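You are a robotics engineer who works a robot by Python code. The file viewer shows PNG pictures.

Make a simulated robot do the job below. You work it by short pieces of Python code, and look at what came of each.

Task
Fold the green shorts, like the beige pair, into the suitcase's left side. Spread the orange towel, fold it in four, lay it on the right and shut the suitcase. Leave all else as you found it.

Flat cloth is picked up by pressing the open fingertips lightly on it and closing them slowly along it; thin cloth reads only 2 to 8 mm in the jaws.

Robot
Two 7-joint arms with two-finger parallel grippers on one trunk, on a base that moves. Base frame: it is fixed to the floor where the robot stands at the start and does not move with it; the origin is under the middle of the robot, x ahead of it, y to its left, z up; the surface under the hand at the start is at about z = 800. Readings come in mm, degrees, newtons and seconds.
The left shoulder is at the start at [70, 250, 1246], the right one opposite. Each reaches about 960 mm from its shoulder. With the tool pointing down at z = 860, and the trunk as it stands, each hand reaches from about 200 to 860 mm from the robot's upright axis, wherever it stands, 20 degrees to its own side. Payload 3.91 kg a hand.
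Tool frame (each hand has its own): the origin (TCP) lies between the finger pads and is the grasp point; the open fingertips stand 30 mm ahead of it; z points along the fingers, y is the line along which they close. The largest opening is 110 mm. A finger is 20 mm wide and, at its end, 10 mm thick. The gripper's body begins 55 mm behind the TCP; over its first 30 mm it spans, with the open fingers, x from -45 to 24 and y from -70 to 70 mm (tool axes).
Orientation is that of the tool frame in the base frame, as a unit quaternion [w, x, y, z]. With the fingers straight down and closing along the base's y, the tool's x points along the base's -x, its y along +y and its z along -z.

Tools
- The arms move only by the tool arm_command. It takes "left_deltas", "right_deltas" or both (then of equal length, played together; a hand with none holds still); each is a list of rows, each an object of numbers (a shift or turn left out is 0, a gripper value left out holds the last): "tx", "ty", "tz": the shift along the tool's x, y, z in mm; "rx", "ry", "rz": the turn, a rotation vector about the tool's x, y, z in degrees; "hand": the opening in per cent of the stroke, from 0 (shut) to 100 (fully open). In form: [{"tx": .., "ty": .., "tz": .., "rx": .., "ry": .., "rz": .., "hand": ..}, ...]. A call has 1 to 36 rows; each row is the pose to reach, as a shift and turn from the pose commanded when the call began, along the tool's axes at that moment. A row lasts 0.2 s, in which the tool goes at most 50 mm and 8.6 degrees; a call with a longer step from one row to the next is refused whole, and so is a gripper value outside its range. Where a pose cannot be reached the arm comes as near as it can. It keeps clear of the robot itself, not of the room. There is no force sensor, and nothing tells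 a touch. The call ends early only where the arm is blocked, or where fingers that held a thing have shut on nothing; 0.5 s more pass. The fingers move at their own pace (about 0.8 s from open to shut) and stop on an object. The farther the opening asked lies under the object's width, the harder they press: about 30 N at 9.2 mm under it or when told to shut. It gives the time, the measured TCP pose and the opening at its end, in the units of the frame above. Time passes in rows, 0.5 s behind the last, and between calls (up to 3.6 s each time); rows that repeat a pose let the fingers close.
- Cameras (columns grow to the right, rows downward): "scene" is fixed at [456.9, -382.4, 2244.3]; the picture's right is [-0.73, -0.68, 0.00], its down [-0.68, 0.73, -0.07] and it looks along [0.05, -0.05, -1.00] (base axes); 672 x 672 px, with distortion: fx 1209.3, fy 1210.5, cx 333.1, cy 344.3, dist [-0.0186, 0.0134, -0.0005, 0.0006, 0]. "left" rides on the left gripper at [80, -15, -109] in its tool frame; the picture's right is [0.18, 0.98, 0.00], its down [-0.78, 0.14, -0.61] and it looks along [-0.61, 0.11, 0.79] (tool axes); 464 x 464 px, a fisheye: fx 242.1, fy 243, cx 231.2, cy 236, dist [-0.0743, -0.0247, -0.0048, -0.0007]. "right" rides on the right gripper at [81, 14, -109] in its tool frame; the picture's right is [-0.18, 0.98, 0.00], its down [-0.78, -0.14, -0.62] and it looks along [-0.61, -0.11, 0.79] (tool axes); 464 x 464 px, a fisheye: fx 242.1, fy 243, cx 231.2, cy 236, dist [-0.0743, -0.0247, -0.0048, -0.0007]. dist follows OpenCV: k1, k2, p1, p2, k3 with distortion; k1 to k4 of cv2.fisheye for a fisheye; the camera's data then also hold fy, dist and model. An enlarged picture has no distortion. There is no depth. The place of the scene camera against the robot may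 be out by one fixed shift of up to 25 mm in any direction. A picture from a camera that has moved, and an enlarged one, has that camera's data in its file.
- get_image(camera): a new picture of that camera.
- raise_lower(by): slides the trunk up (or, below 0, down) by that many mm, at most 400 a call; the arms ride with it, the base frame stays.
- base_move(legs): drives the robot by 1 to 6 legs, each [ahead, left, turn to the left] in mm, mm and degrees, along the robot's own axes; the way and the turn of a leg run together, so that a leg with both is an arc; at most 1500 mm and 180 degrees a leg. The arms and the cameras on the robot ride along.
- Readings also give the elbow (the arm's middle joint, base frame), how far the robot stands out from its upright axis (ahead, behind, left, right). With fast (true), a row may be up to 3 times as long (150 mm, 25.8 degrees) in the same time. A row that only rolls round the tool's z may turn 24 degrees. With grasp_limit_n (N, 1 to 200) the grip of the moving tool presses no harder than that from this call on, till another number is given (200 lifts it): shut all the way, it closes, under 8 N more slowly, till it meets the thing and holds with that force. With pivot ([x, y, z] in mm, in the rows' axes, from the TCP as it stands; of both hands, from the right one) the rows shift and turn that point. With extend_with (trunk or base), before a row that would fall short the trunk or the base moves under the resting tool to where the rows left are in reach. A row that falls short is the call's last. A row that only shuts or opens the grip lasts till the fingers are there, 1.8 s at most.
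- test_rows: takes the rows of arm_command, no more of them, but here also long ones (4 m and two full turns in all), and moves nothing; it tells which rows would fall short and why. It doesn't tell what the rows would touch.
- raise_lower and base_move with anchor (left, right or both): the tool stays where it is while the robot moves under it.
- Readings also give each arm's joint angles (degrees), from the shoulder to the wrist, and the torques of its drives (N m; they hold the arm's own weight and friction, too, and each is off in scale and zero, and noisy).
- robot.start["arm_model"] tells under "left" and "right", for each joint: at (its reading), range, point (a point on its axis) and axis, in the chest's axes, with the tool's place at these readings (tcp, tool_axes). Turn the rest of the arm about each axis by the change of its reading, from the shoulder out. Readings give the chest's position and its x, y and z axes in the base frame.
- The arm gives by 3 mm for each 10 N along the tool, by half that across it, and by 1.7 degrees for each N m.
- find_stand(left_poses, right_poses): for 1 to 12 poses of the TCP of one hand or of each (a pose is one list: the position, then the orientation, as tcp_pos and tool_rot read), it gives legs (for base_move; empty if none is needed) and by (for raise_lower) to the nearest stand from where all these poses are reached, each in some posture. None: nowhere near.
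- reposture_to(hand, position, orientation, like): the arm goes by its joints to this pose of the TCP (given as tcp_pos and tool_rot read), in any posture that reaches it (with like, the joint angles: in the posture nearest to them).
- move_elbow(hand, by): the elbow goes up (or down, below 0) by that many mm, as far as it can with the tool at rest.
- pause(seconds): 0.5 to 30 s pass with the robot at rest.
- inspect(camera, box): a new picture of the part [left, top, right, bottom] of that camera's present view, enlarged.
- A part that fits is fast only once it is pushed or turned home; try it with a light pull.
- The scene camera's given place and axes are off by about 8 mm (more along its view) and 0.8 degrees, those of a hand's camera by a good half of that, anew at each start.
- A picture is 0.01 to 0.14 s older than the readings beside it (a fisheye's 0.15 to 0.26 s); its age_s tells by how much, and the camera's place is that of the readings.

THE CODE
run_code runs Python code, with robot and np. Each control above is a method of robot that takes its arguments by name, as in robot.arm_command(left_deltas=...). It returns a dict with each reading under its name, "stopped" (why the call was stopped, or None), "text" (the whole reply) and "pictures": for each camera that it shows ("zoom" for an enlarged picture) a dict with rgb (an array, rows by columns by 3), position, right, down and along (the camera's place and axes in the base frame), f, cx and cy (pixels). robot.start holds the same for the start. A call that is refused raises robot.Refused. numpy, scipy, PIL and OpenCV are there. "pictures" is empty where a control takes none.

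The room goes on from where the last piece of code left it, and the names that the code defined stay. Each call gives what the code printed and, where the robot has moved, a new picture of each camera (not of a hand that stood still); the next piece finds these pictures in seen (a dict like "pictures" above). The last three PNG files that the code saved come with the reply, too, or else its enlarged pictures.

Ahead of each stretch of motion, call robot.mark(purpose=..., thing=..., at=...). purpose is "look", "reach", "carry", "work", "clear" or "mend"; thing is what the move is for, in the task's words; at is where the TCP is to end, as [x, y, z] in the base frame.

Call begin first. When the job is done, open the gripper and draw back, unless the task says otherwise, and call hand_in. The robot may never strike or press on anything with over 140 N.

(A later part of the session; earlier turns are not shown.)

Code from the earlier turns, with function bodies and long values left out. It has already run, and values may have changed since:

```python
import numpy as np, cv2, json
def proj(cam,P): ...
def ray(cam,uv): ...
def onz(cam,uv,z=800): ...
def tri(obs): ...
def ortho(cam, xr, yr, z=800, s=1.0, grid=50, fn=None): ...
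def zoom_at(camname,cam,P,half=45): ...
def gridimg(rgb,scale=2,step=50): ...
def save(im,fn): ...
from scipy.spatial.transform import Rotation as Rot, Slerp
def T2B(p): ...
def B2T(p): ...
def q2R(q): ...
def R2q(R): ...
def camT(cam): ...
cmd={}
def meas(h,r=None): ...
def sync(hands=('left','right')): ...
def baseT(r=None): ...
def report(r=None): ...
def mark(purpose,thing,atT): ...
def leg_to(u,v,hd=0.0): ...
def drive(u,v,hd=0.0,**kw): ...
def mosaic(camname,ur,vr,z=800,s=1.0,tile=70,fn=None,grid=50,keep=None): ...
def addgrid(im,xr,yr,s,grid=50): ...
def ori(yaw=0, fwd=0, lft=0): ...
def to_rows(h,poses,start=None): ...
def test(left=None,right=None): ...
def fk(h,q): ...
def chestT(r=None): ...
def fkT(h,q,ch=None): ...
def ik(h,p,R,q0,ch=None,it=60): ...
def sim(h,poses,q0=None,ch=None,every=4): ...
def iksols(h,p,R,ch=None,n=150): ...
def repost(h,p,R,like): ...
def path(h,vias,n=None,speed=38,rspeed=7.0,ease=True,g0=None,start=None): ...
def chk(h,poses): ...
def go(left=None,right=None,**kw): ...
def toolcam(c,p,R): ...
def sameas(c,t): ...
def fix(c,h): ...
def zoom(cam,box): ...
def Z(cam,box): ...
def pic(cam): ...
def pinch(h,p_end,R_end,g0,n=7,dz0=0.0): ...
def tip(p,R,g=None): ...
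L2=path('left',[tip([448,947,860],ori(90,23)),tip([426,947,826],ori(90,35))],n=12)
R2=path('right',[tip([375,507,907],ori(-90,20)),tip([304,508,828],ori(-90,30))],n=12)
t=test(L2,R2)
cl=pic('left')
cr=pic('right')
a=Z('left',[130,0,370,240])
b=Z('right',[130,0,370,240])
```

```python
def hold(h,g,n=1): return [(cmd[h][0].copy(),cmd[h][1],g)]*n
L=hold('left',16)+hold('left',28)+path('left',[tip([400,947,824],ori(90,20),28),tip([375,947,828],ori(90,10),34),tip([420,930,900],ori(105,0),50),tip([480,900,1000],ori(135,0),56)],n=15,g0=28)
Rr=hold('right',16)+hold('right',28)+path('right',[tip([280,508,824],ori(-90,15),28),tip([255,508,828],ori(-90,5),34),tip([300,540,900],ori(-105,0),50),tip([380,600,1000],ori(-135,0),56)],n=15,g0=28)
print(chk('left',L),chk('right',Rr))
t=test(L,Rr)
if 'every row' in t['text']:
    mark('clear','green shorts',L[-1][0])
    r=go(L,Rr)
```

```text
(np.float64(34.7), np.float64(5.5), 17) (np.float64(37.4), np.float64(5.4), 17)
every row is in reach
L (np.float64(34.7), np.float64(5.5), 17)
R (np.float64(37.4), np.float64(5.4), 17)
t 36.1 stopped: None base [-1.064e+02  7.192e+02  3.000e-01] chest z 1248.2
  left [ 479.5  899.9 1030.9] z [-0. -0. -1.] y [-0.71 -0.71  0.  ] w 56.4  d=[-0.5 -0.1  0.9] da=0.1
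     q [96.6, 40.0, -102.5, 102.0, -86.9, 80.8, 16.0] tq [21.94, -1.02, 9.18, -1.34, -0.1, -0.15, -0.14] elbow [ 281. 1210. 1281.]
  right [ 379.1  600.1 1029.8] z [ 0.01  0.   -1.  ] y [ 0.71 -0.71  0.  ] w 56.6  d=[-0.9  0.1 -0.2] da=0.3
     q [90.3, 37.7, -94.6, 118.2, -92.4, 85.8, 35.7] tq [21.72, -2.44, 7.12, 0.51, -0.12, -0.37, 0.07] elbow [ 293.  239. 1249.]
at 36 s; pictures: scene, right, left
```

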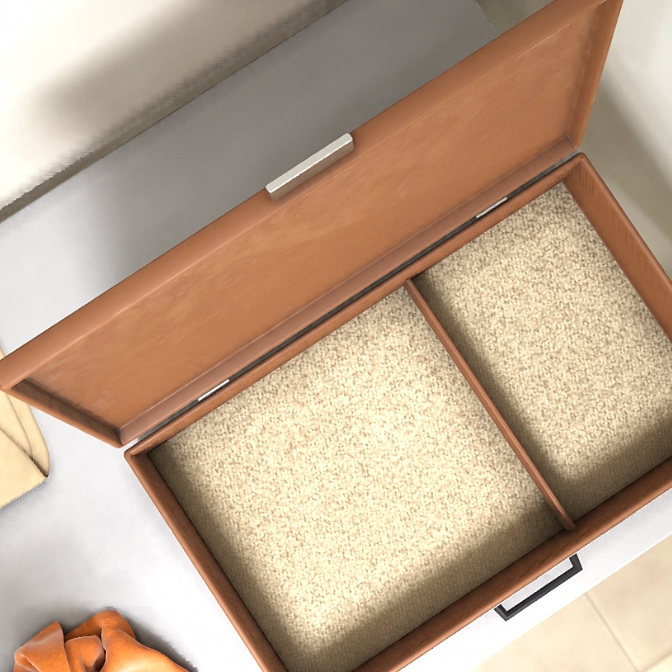

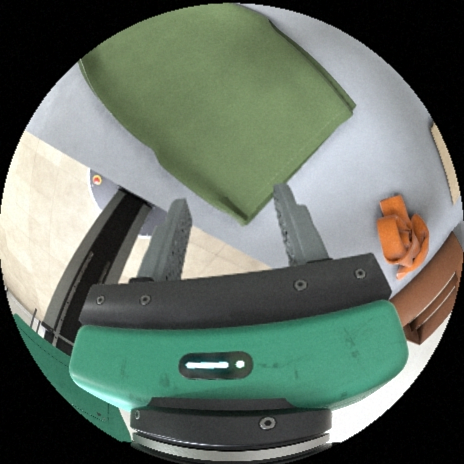

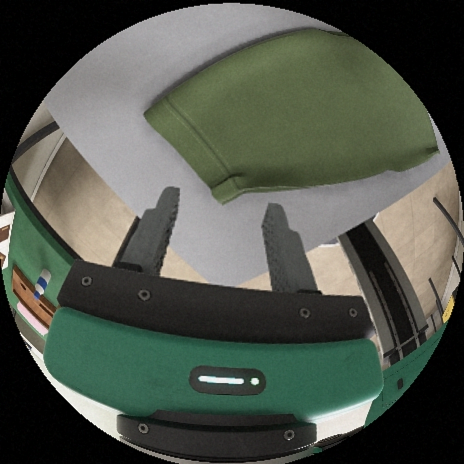

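```python
def mosaic(camname,ur,vr,z=800,s=1.0,tile=90,fn=None,grid=50,keep=None):
    bT=pic(camname)
    xs=np.arange(ur[1],ur[0],-1/s); ys=np.arange(vr[1],vr[0],-1/s)
    X,Y=np.meshgrid(xs,ys,indexing='ij'); P=np.stack([X,Y,np.full_like(X,z)],-1)
    uv=proj(bT,P).astype(np.float32); n=bT['rgb'].shape[0]
    out=cv2.remap(bT['rgb'],uv[...,0],uv[...,1],cv2.INTER_CUBIC)
    ok=(uv[...,0]>=0)&(uv[...,0]<n)&(uv[...,1]>=0)&(uv[...,1]<n)
    if tile and ok.any():
        u0,v0=uv[ok].min(0); u1,v1=uv[ok].max(0)
        nu=max(1,int(np.ceil((u1-u0)/tile))); nv=max(1,int(np.ceil((v1-v0)/tile)))
        us=np.linspace(u0,u1+1e-3,nu+1); vs=np.linspace(v0,v1+1e-3,nv+1); base=out.copy()
        for i in range(nu):
            for j in range(nv):
                m=ok&(uv[...,0]>=us[i])&(uv[...,0]<us[i+1])&(uv[...,1]>=vs[j])&(uv[...,1]<vs[j+1])
                if m.sum()<200: continue
                a=uv[m].min(0); b=uv[m].max(0); c=(a+b)/2; hf=max((b-a).max()/2+4,20)
                box=[max(0,c[0]-hf),max(0,c[1]-hf),min(n,c[0]+hf),min(n,c[1]+hf)]
                try: zc=Z(camname,box)
                except Exception as e: continue
                if zc['f']<bT['f']*1.1: continue
                w=proj(zc,P).astype(np.float32); hh,ww=zc['rgb'].shape[:2]
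                mm=m&(w[...,0]>=0)&(w[...,0]<ww-1)&(w[...,1]>=0)&(w[...,1]<hh-1)&(base.sum(-1)>30)
                if mm.sum()<50: continue
                im=cv2.remap(zc['rgb'],w[...,0],w[...,1],cv2.INTER_CUBIC).astype(float)
                gain=base[mm].mean(0)/np.maximum(im[mm].mean(0),1)
                out[mm]=np.clip(im[mm]*gain,0,255).astype(np.uint8)
    out=addgrid(out,ur,vr,s,grid)
    if fn: save(out,fn)
    return out
mosaic('left',(230,640),(600,1030),z=812,s=2.2,fn='a.png')
mosaic('right',(230,640),(440,870),z=812,s=2.2,fn='b.png')
wA=Z('left',[130,85,270,225]); save(gridimg(wA['rgb'],2),'c.png')
```

```text
at 36 s; pictures: a.png, b.png, c.png
```

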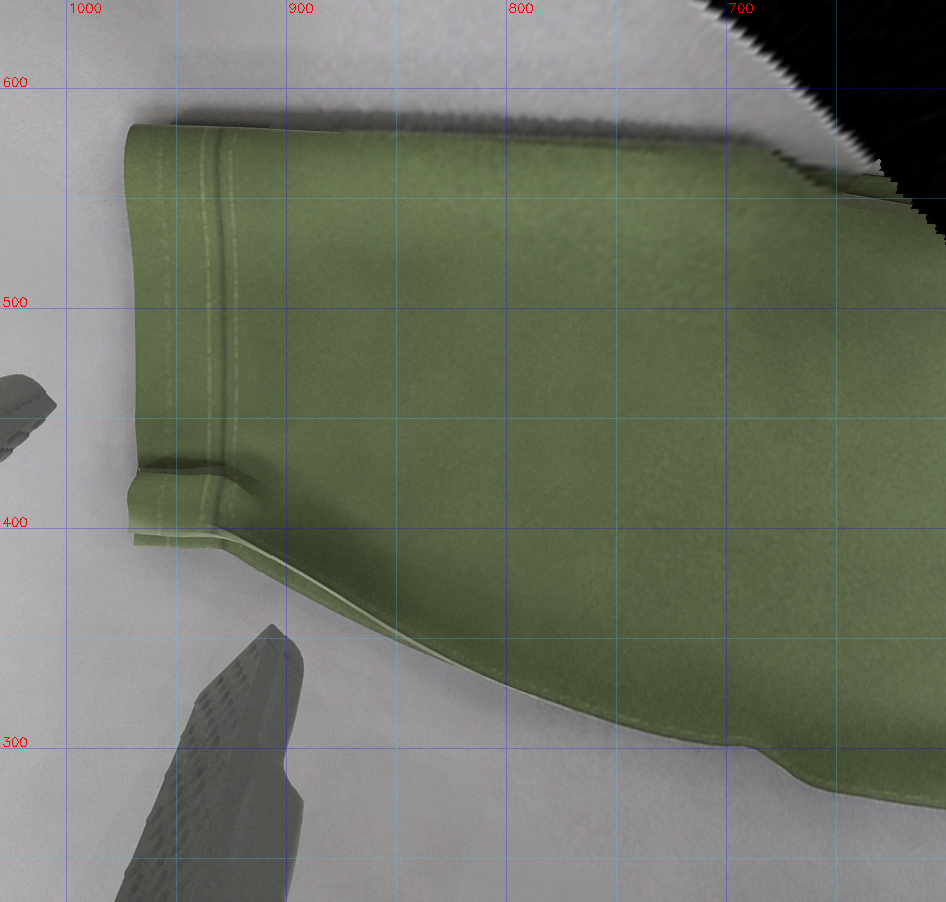

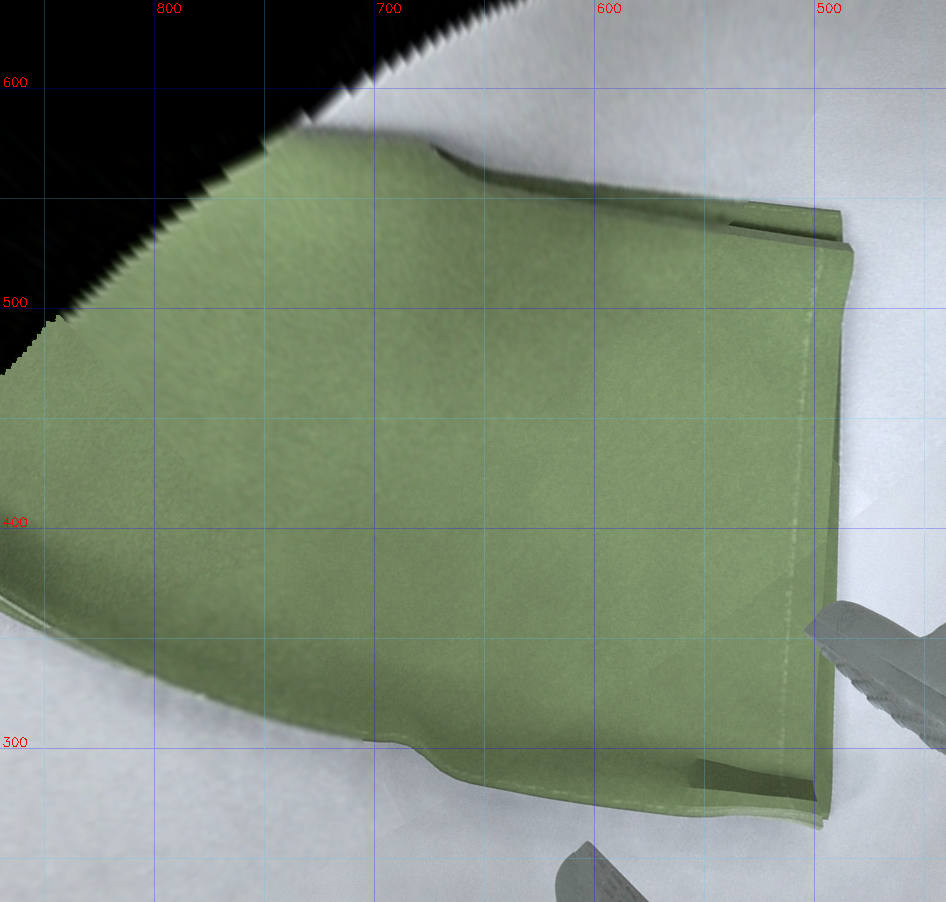

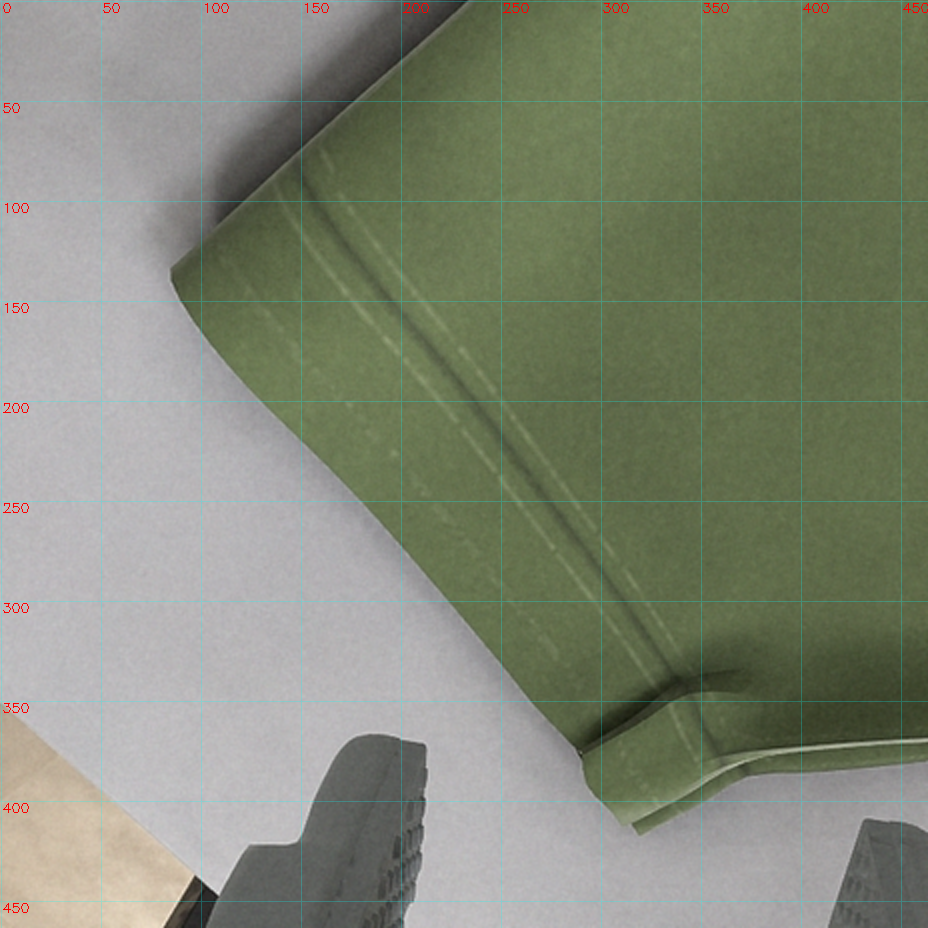

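```python
sync()
OLp=ori(180,-8,-7); ORp=ori(-180,8,-7)
L=path('left',[tip([556,945,930],ori(175,-7,-5),56),tip([562,949,850],OLp,56)],n=15)
Rr=path('right',[tip([395,850,960],ori(-170,7,-5),56),tip([412,949,850],ORp,56)],n=15)
print(chk('left',L),chk('right',Rr))
# whole fold as a test
Lf=[tip([562,949,803],OLp),tip([562,850,920],ori(180,-8,0)),tip([562,700,1010],ori(180,-8,10)),tip([562,560,930],ori(180,-8,25)),tip([562,455,835],ori(180,-8,33))]
Rf=[tip([412,949,803],ORp),tip([412,850,920],ori(-180,8,0)),tip([412,700,1010],ori(-180,8,10)),tip([412,560,930],ori(-180,8,25)),tip([412,455,835],ori(-180,8,33))]
t=test(L+Lf,Rr+Rf)
```

```text
(np.float64(25.2), np.float64(4.2), 15) (np.float64(34.0), np.float64(4.3), 15)
left hand would fall short: row 19, 20 (row 19: joint 2 at its end (1 is at the shoulder); short by 63.0 mm and 6.0 degrees; no clear posture reaches the last pose from here; it does with the base 0.0 mm ahead and -300.0 to the left and the trunk moved by -150.0; with extend_with the robot looks for a place from which the rows are in reach)
at 36 s; pictures: scene
```

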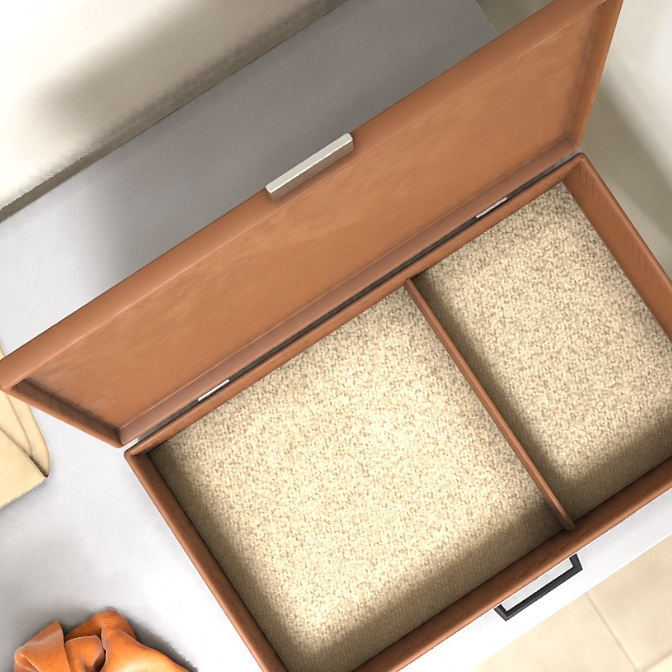

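```python
mark('reach','green shorts',L[-1][0])
r=go(L,Rr)
a=Z('left',[150,100,320,270]); b=Z('right',[150,100,320,270])
def overlay(c,pts,col=(255,0,0),scale=1.6):
    im=gridimg(c['rgb'],scale)
    for P in pts:
        uv=proj(c,np.array(P,float)); cv2.circle(im,(int((uv[0]+.5)*scale),int((uv[1]+.5)*scale)),3,col,-1)
    return im
def fingerpts(p,R,g):
    return [np.array(p)+R@np.array([x,s*g/2,0]) for s in (-1,1) for x in (-10,10)]
save(np.hstack([overlay(a,fingerpts([562,949,803],OLp,56)),overlay(b,fingerpts([412,949,803],ORp,56))]),'a.png')
```

```text
L (np.float64(25.2), np.float64(4.2), 15)
R (np.float64(34.0), np.float64(4.3), 15)
t 40.2 stopped: None base [-1.064e+02  7.192e+02  3.000e-01] chest z 1248.1
  left [566.6 953.3 879.4] z [-0.14 -0.12 -0.98] y [ 0.01 -0.99  0.12] w 56.4  d=[ 0.4  0.6 -0.1] da=0.2
     q [81.7, 33.8, -103.7, 71.1, -80.0, 72.7, 34.7] tq [25.5, 0.3, 8.75, -0.61, 0.21, 0.02, -0.09] elbow [ 302. 1174. 1194.]
  right [408.6 952.  878.7] z [ 0.14 -0.13 -0.98] y [-0.01 -0.99  0.13] w 56.6  d=[ 0.8 -0.6 -0.8] da=0.3
     q [76.9, -19.4, -104.0, 62.7, -105.7, 82.5, 86.3] tq [23.78, -7.05, 6.15, 0.98, -0.24, -0.15, 0.0] elbow [ 324.  619. 1160.]
at 40 s; pictures: scene, right, left, a.png
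```

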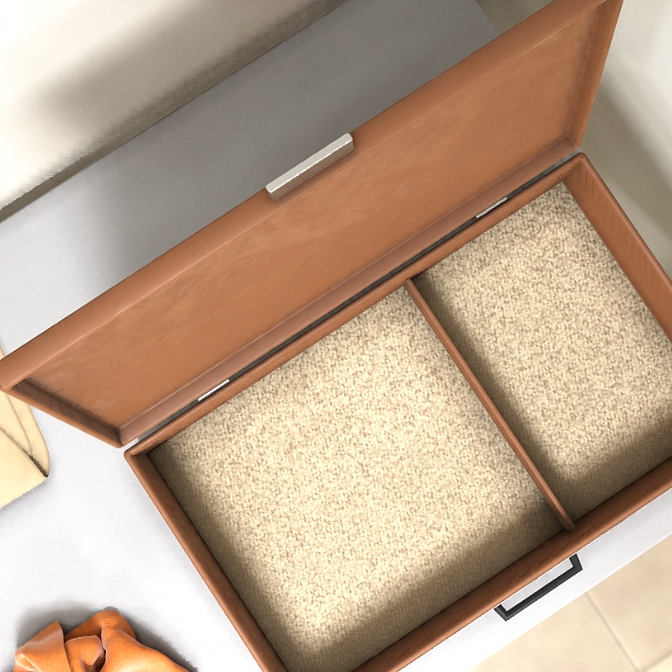

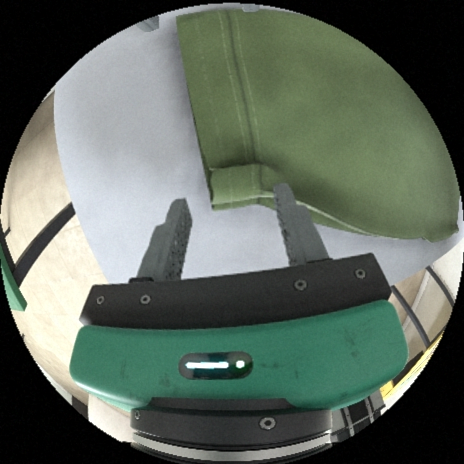

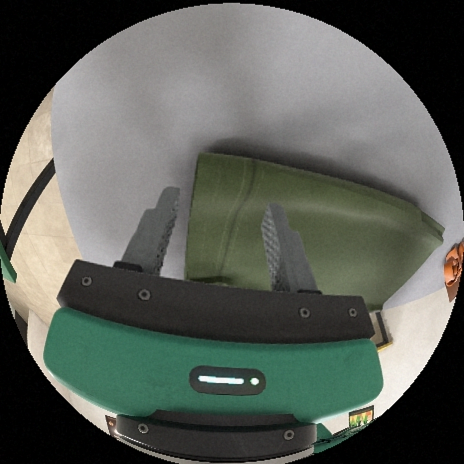

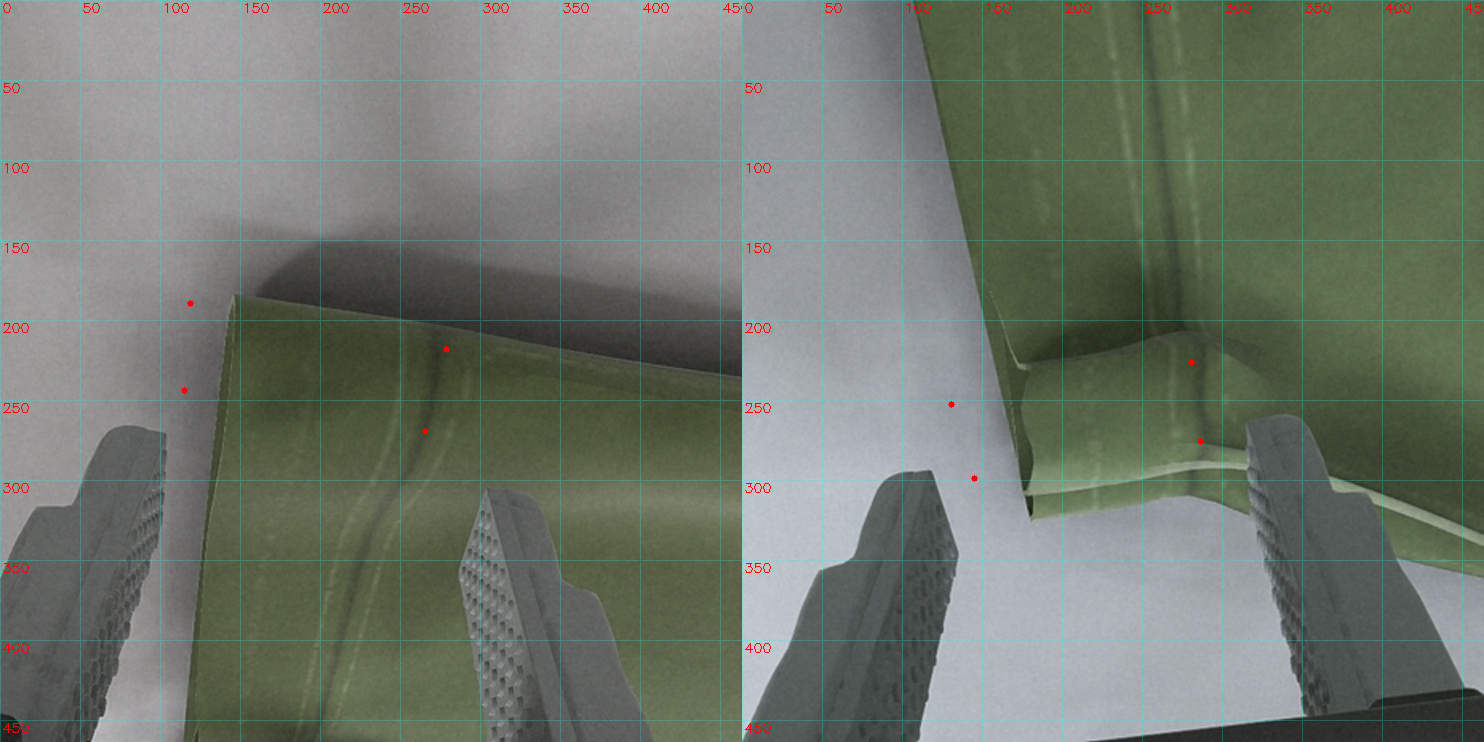

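```python
L=path('left',[tip([559,945,820],OLp,56),tip([559,945,804],OLp,56)],n=6)
Rr=path('right',[tip([416,945,820],ORp,56),tip([416,945,804],ORp,56)],n=6)
t=test(L,Rr)
if 'every row' in t['text']:
    mark('reach','green shorts',L[-1][0])
    r=go(L,Rr)
    a=Z('left',[150,120,310,280]); b=Z('right',[150,120,310,280])
    save(np.hstack([gridimg(a['rgb'],1.6),gridimg(b['rgb'],1.6)]),'a.png')
```

```text
every row is in reach
L (np.float64(10.9), np.float64(0.0), 6)
R (np.float64(10.9), np.float64(0.0), 6)
t 41.7 stopped: None base [-1.064e+02  7.192e+02  3.000e-01] chest z 1248.6
  left [563.3 948.  835.7] z [-0.14 -0.12 -0.98] y [ 0.01 -0.99  0.12] w 56.6  d=[ 0.1 -0.6  2.2] da=0.2
     q [77.7, 31.8, -104.1, 67.6, -81.1, 69.5, 33.3] tq [23.63, 1.0, 7.2, -1.72, -0.24, -0.35, -0.15] elbow [ 305. 1161. 1170.]
  right [412.4 948.7 836.7] z [ 0.14 -0.12 -0.98] y [-0.01 -0.99  0.12] w 56.6  d=[0.6 0.  3.2] da=0.3
     q [73.2, -20.1, -106.6, 58.6, -107.7, 78.8, 84.8] tq [18.23, -7.37, 3.31, 1.54, 0.23, -0.09, 0.05] elbow [ 316.  623. 1137.]
at 42 s; pictures: scene, right, left, a.png
```

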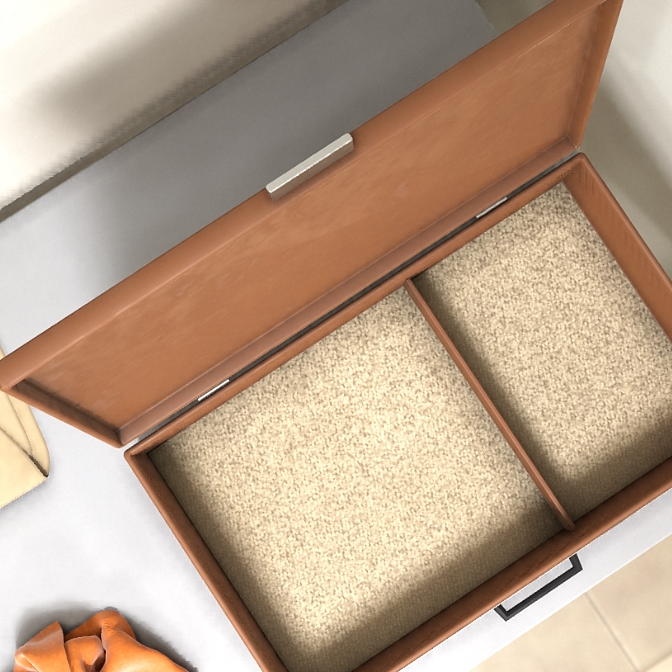

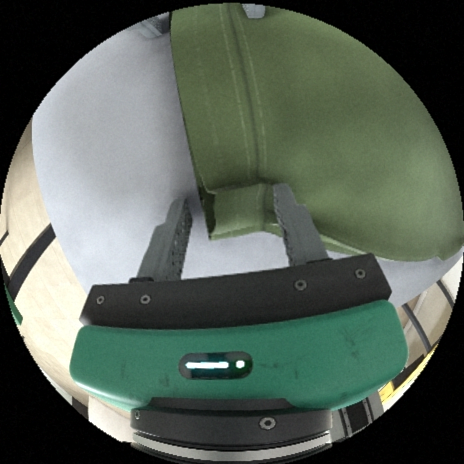

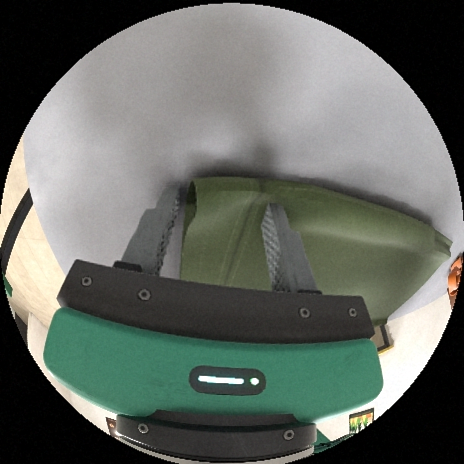

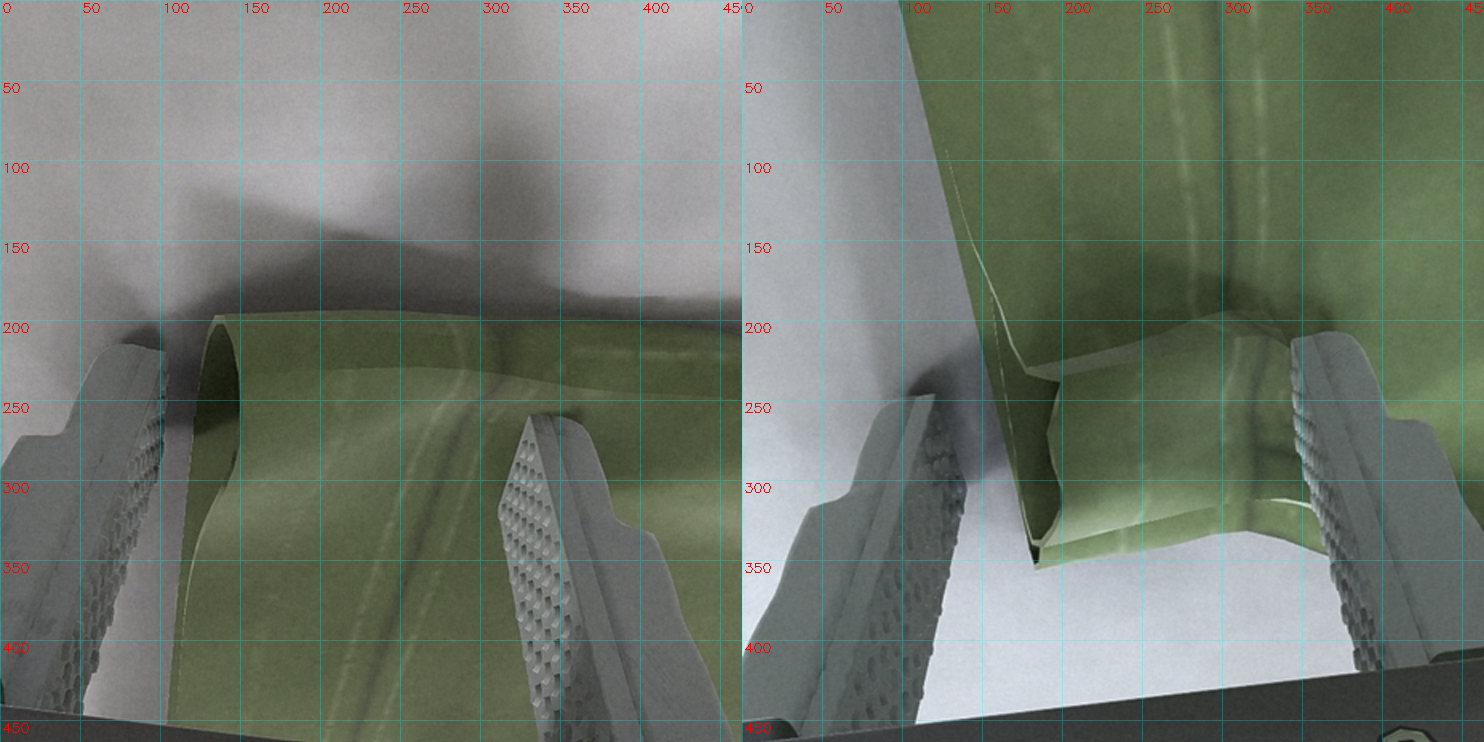

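```python
def edge_pinch(h,inner_dir,g0,R_end,n=8,slide=5.0,dz=0.0):
    # keeps the inner fingertip (on the side inner_dir) nearly still while the outer one sweeps in
    p0,Rs=cmd[h]; d=np.array(inner_dir,float); sg=np.sign(Rs[:,1]@d)
    inner=p0+30*Rs[:,2]+sg*g0/2*Rs[:,1]
    sl=Slerp([0,1],Rot.from_matrix([Rs,R_end])); out=[]
    for g in list(np.linspace(g0,14,n)[1:])+[0]:
        ge=max(g,9); s=(g0-ge)/(g0-9); R=sl(s).as_matrix()
        q=inner-d*slide*s+np.array([0,0,dz*min(1,3*s)])
        out.append((q-sg*ge/2*R[:,1]-30*R[:,2],R,g))
    return out+[out[-1]]*2
L=edge_pinch('left',[0,-1,0],56,ori(180,-8,-10)); Rr=edge_pinch('right',[0,-1,0],56,ori(-180,8,-10))
t=test(L,Rr)
if 'every row' in t['text']:
    mark('work','green shorts',L[-1][0])
    r=go(L,Rr)
    a=Z('left',[150,120,310,280]); b=Z('right',[150,120,310,280])
    save(np.hstack([gridimg(a['rgb'],1.6),gridimg(b['rgb'],1.6)]),'a.png')
```

```text
every row is in reach
L (np.float64(2.2), np.float64(0.4), 10)
R (np.float64(2.2), np.float64(0.4), 10)
t 44.0 stopped: None base [-1.064e+02  7.192e+02  3.000e-01] chest z 1248.2
  left [563.3 931.9 839.9] z [-0.14 -0.18 -0.97] y [ 0.01 -0.98  0.18] w 7.1  d=[-0.  0.  4.] da=0.3
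     q [77.1, 31.5, -102.4, 67.7, -79.4, 68.8, 33.0] tq [21.12, 0.92, 6.05, -1.89, -0.56, -0.8, -0.11] elbow [ 304. 1160. 1166.]
  right [413.2 931.5 837. ] z [ 0.14 -0.18 -0.97] y [-0.01 -0.98  0.18] w 8.5  d=[ 1.6 -0.3  1.1] da=0.3
     q [73.9, -19.2, -107.3, 59.8, -106.9, 81.5, 84.7] tq [20.49, -7.43, 3.9, 1.1, 0.31, 0.08, 0.02] elbow [ 319.  618. 1140.]
at 44 s; pictures: scene, right, left, a.png
```

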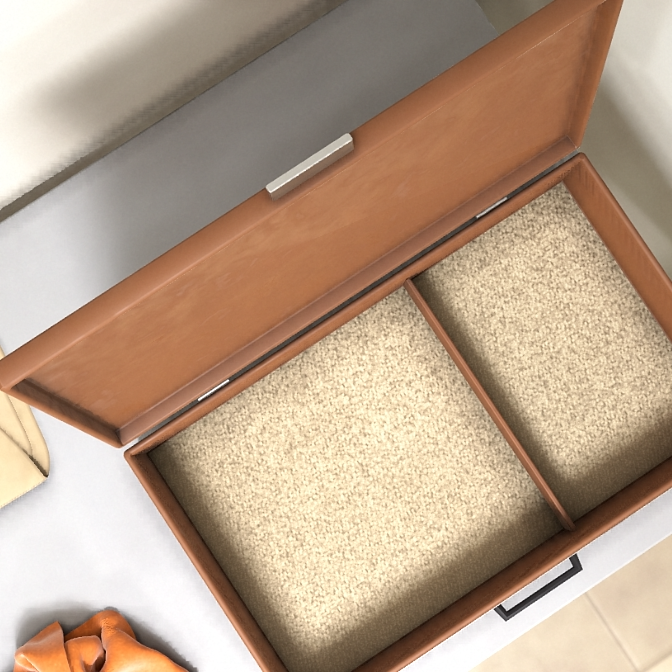

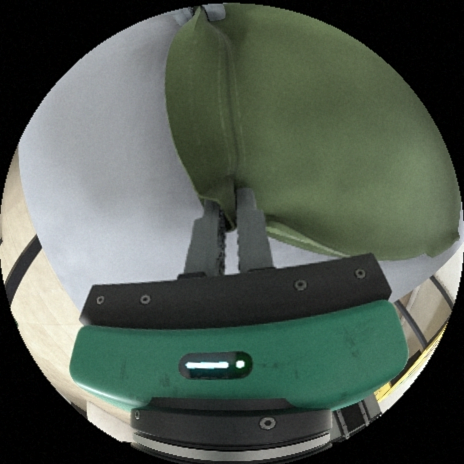

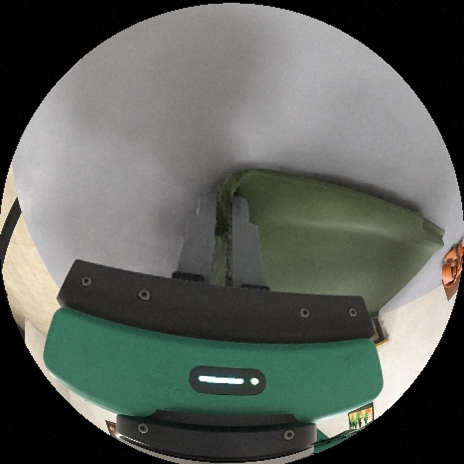

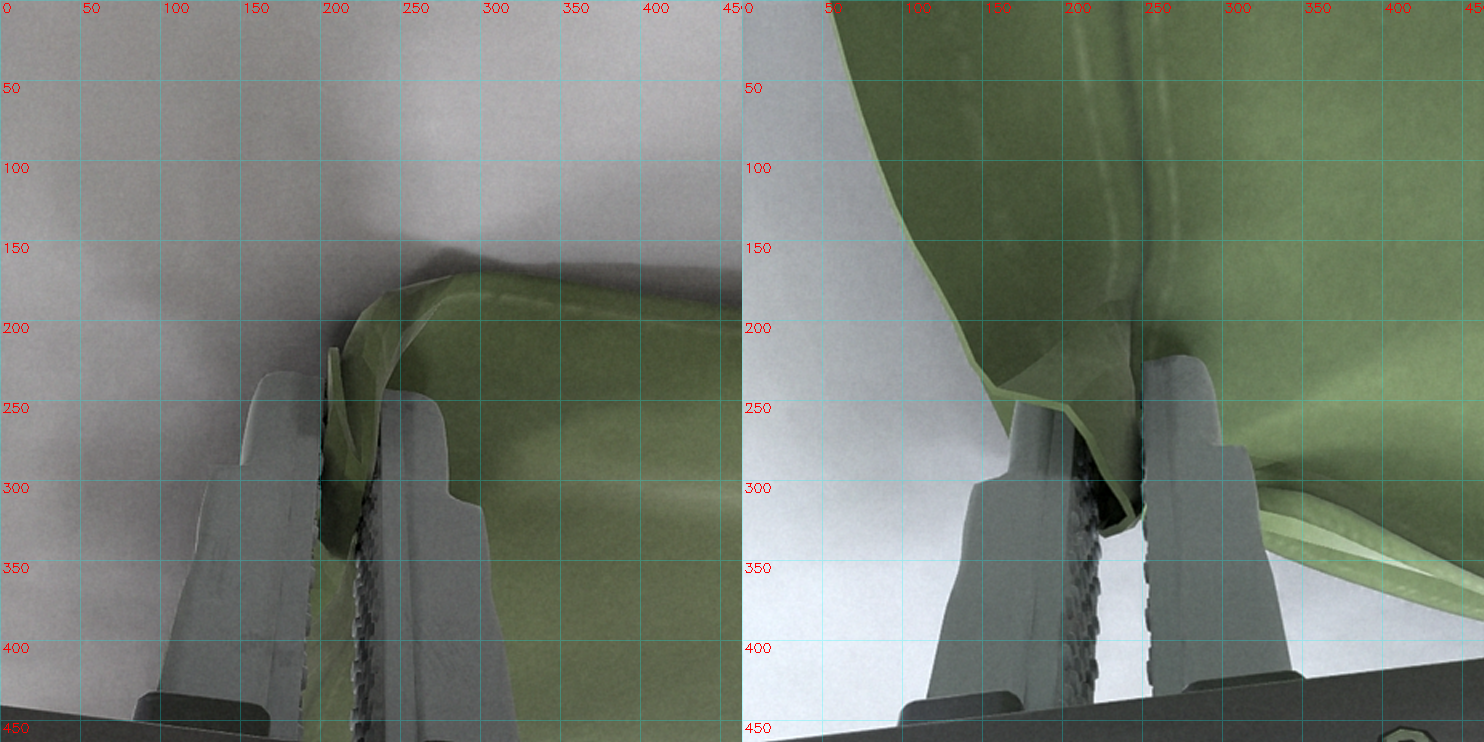

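```python
L=path('left',[tip([559,905,850],ori(180,-8,-8)),tip([559,840,945],ori(180,-8,0))],n=9)
Rr=path('right',[tip([416,905,850],ori(-180,8,-8)),tip([416,840,945],ori(-180,8,0))],n=9)
mark('work','green shorts',L[-1][0])
r=go(L,Rr)
```

```text
L (np.float64(23.1), np.float64(1.6), 9)
R (np.float64(23.1), np.float64(1.6), 9)
t 46.4 stopped: None base [-1.064e+02  7.192e+02  3.000e-01] chest z 1247.0
  left [563.8 839.8 975. ] z [-0.14 -0.   -0.99] y [ 0. -1.  0.] w 6.2  d=[ 0.6 -0.2  0.3] da=0.2
     q [90.8, 22.8, -104.0, 74.0, -79.3, 81.9, 49.6] tq [26.82, 0.14, 9.3, -1.5, 0.05, -0.1, -0.14] elbow [ 340. 1105. 1248.]
  right [413.1 839.6 975.2] z [ 0.13 -0.   -0.99] y [-0. -1.  0.] w 4.6  d=[ 1.2 -0.4  0.5] da=0.4
     q [85.4, 2.2, -97.0, 91.7, -102.8, 83.2, 91.2] tq [24.9, -4.15, 7.99, 0.6, -0.23, -0.19, 0.09] elbow [ 364.  472. 1213.]
at 46 s; pictures: scene, right, left
```

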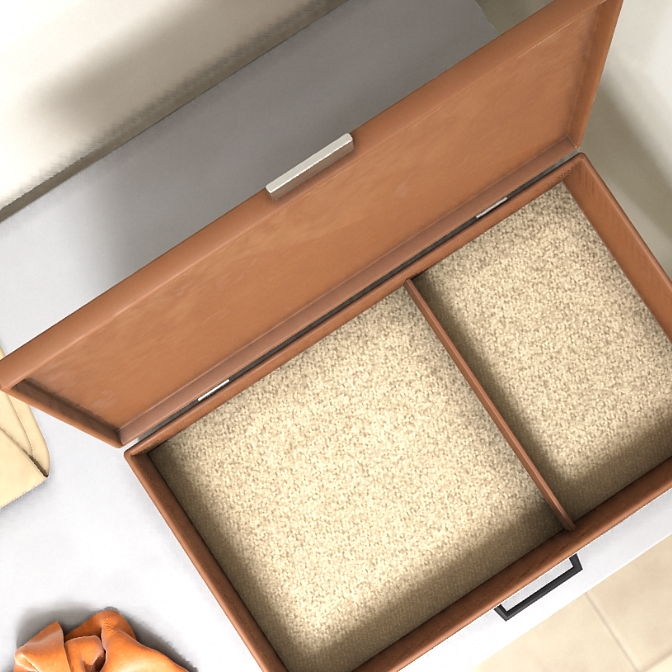

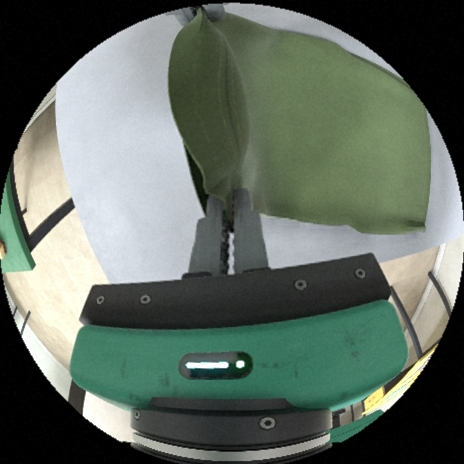

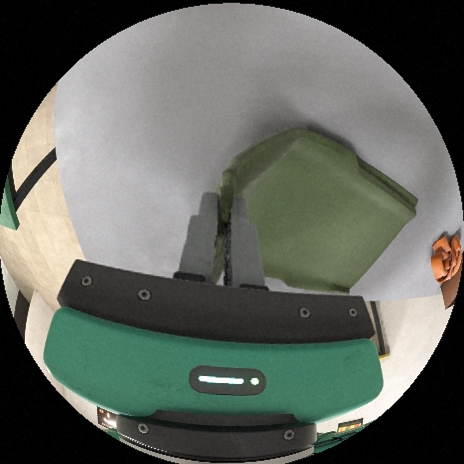

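```python
a=Z('left',[170,120,300,290]); b=Z('right',[160,120,300,260])
save(np.hstack([gridimg(a['rgb'],1.6),gridimg(b['rgb'],1.6)]),'a.png')
b=Z('right',[150,0,270,130]); c=Z('right',[165,150,245,230])
im=np.hstack([gridimg(b['rgb'],1.6),gridimg((255*(c['rgb']/255)**0.6).astype(np.uint8),1.6)]); save(im,'b.png')
```

```text
at 46 s; pictures: a.png, b.png
```

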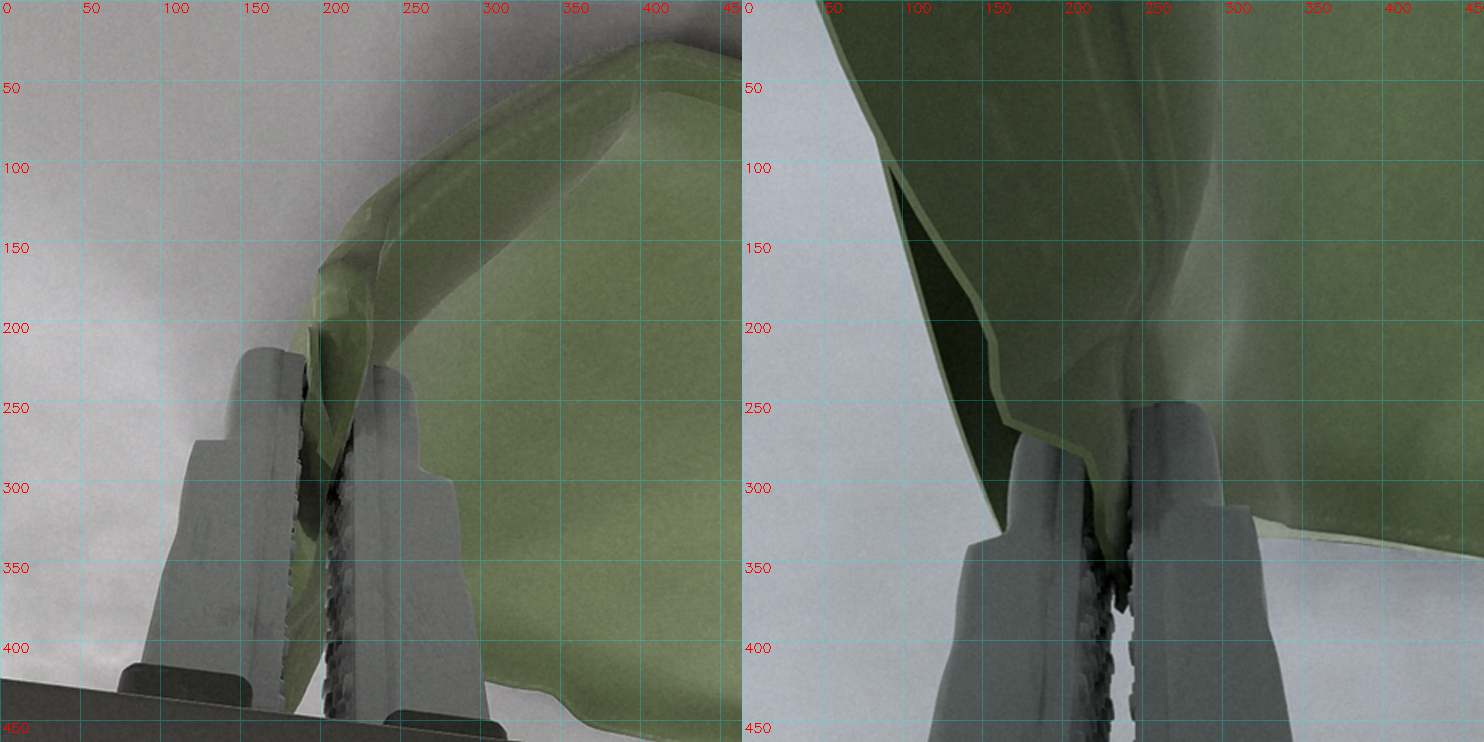

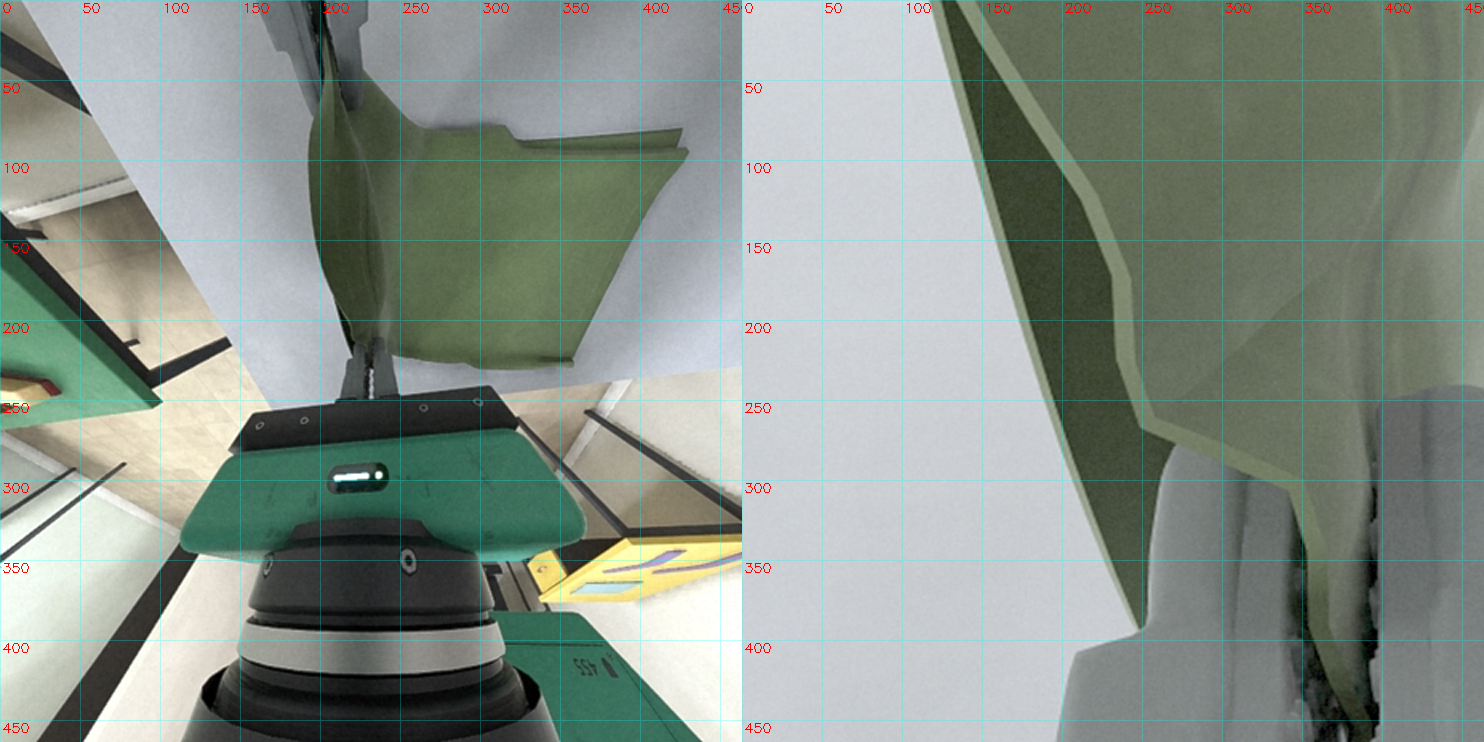

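```python
mark('work','green shorts',[563,540,975])
u0,v0,h0=baseT()
r=drive(u0,v0-300,0)
```

```text
leg [-0.8, -300.0, -0.3]
t 48.3 stopped: None base [-1.110e+02  4.056e+02 -2.000e-01] chest z 1246.9
  left [563.3 525.4 974.9] z [-0.14  0.01 -0.99] y [ 0.   -1.   -0.01] w 6.2  d=[0. 0. 0.] da=0.0
     q [90.9, 22.8, -104.2, 74.1, -79.6, 81.9, 49.8] tq [27.01, 1.4, 8.95, -1.83, -0.02, -0.01, -0.17] elbow [ 341.  795. 1248.]
  right [413.  525.9 974.7] z [ 0.13  0.   -0.99] y [-0. -1. -0.] w 4.6  d=[0. 0. 0.] da=0.0
     q [85.4, 2.2, -97.1, 91.7, -102.9, 83.1, 91.1] tq [24.54, -5.34, 8.59, 0.56, -0.11, -0.27, 0.04] elbow [ 362.  162. 1213.]
at 48 s; pictures: scene, right, left
```

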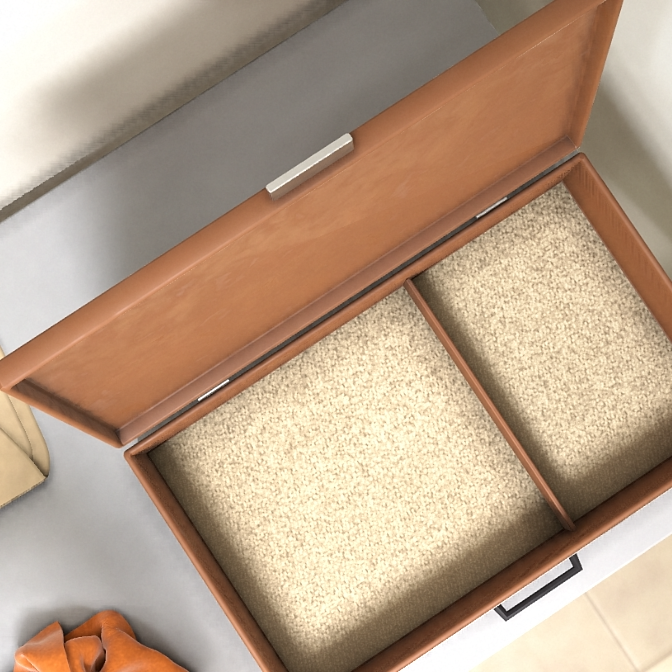

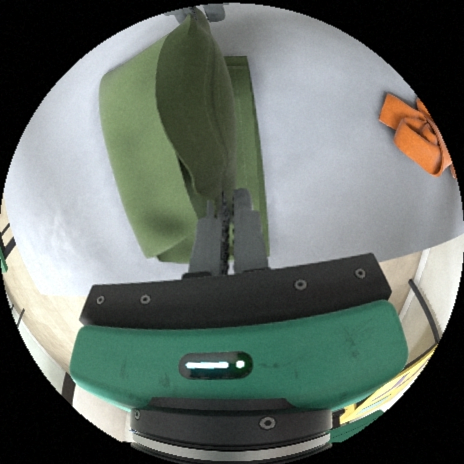

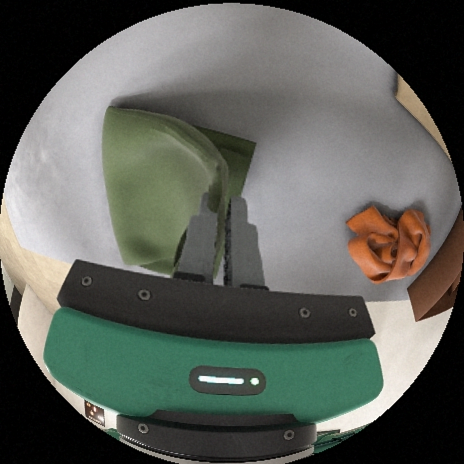

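```python
a=mosaic('left',(230,640),(420,760),z=810,s=2); b=mosaic('right',(230,640),(420,760),z=810,s=2)
save(np.hstack([a,b]),'a.png')
L2=path('left',[tip([559,490,892],ori(180,-8,20)),tip([559,462,832],ori(180,-8,32))],n=10)
R2=path('right',[tip([416,490,892],ori(-180,8,20)),tip([416,462,832],ori(-180,8,32))],n=10)
t=test(L2,R2)
```

```text
every row is in reach
at 49 s; pictures: scene, right, left, a.png
```

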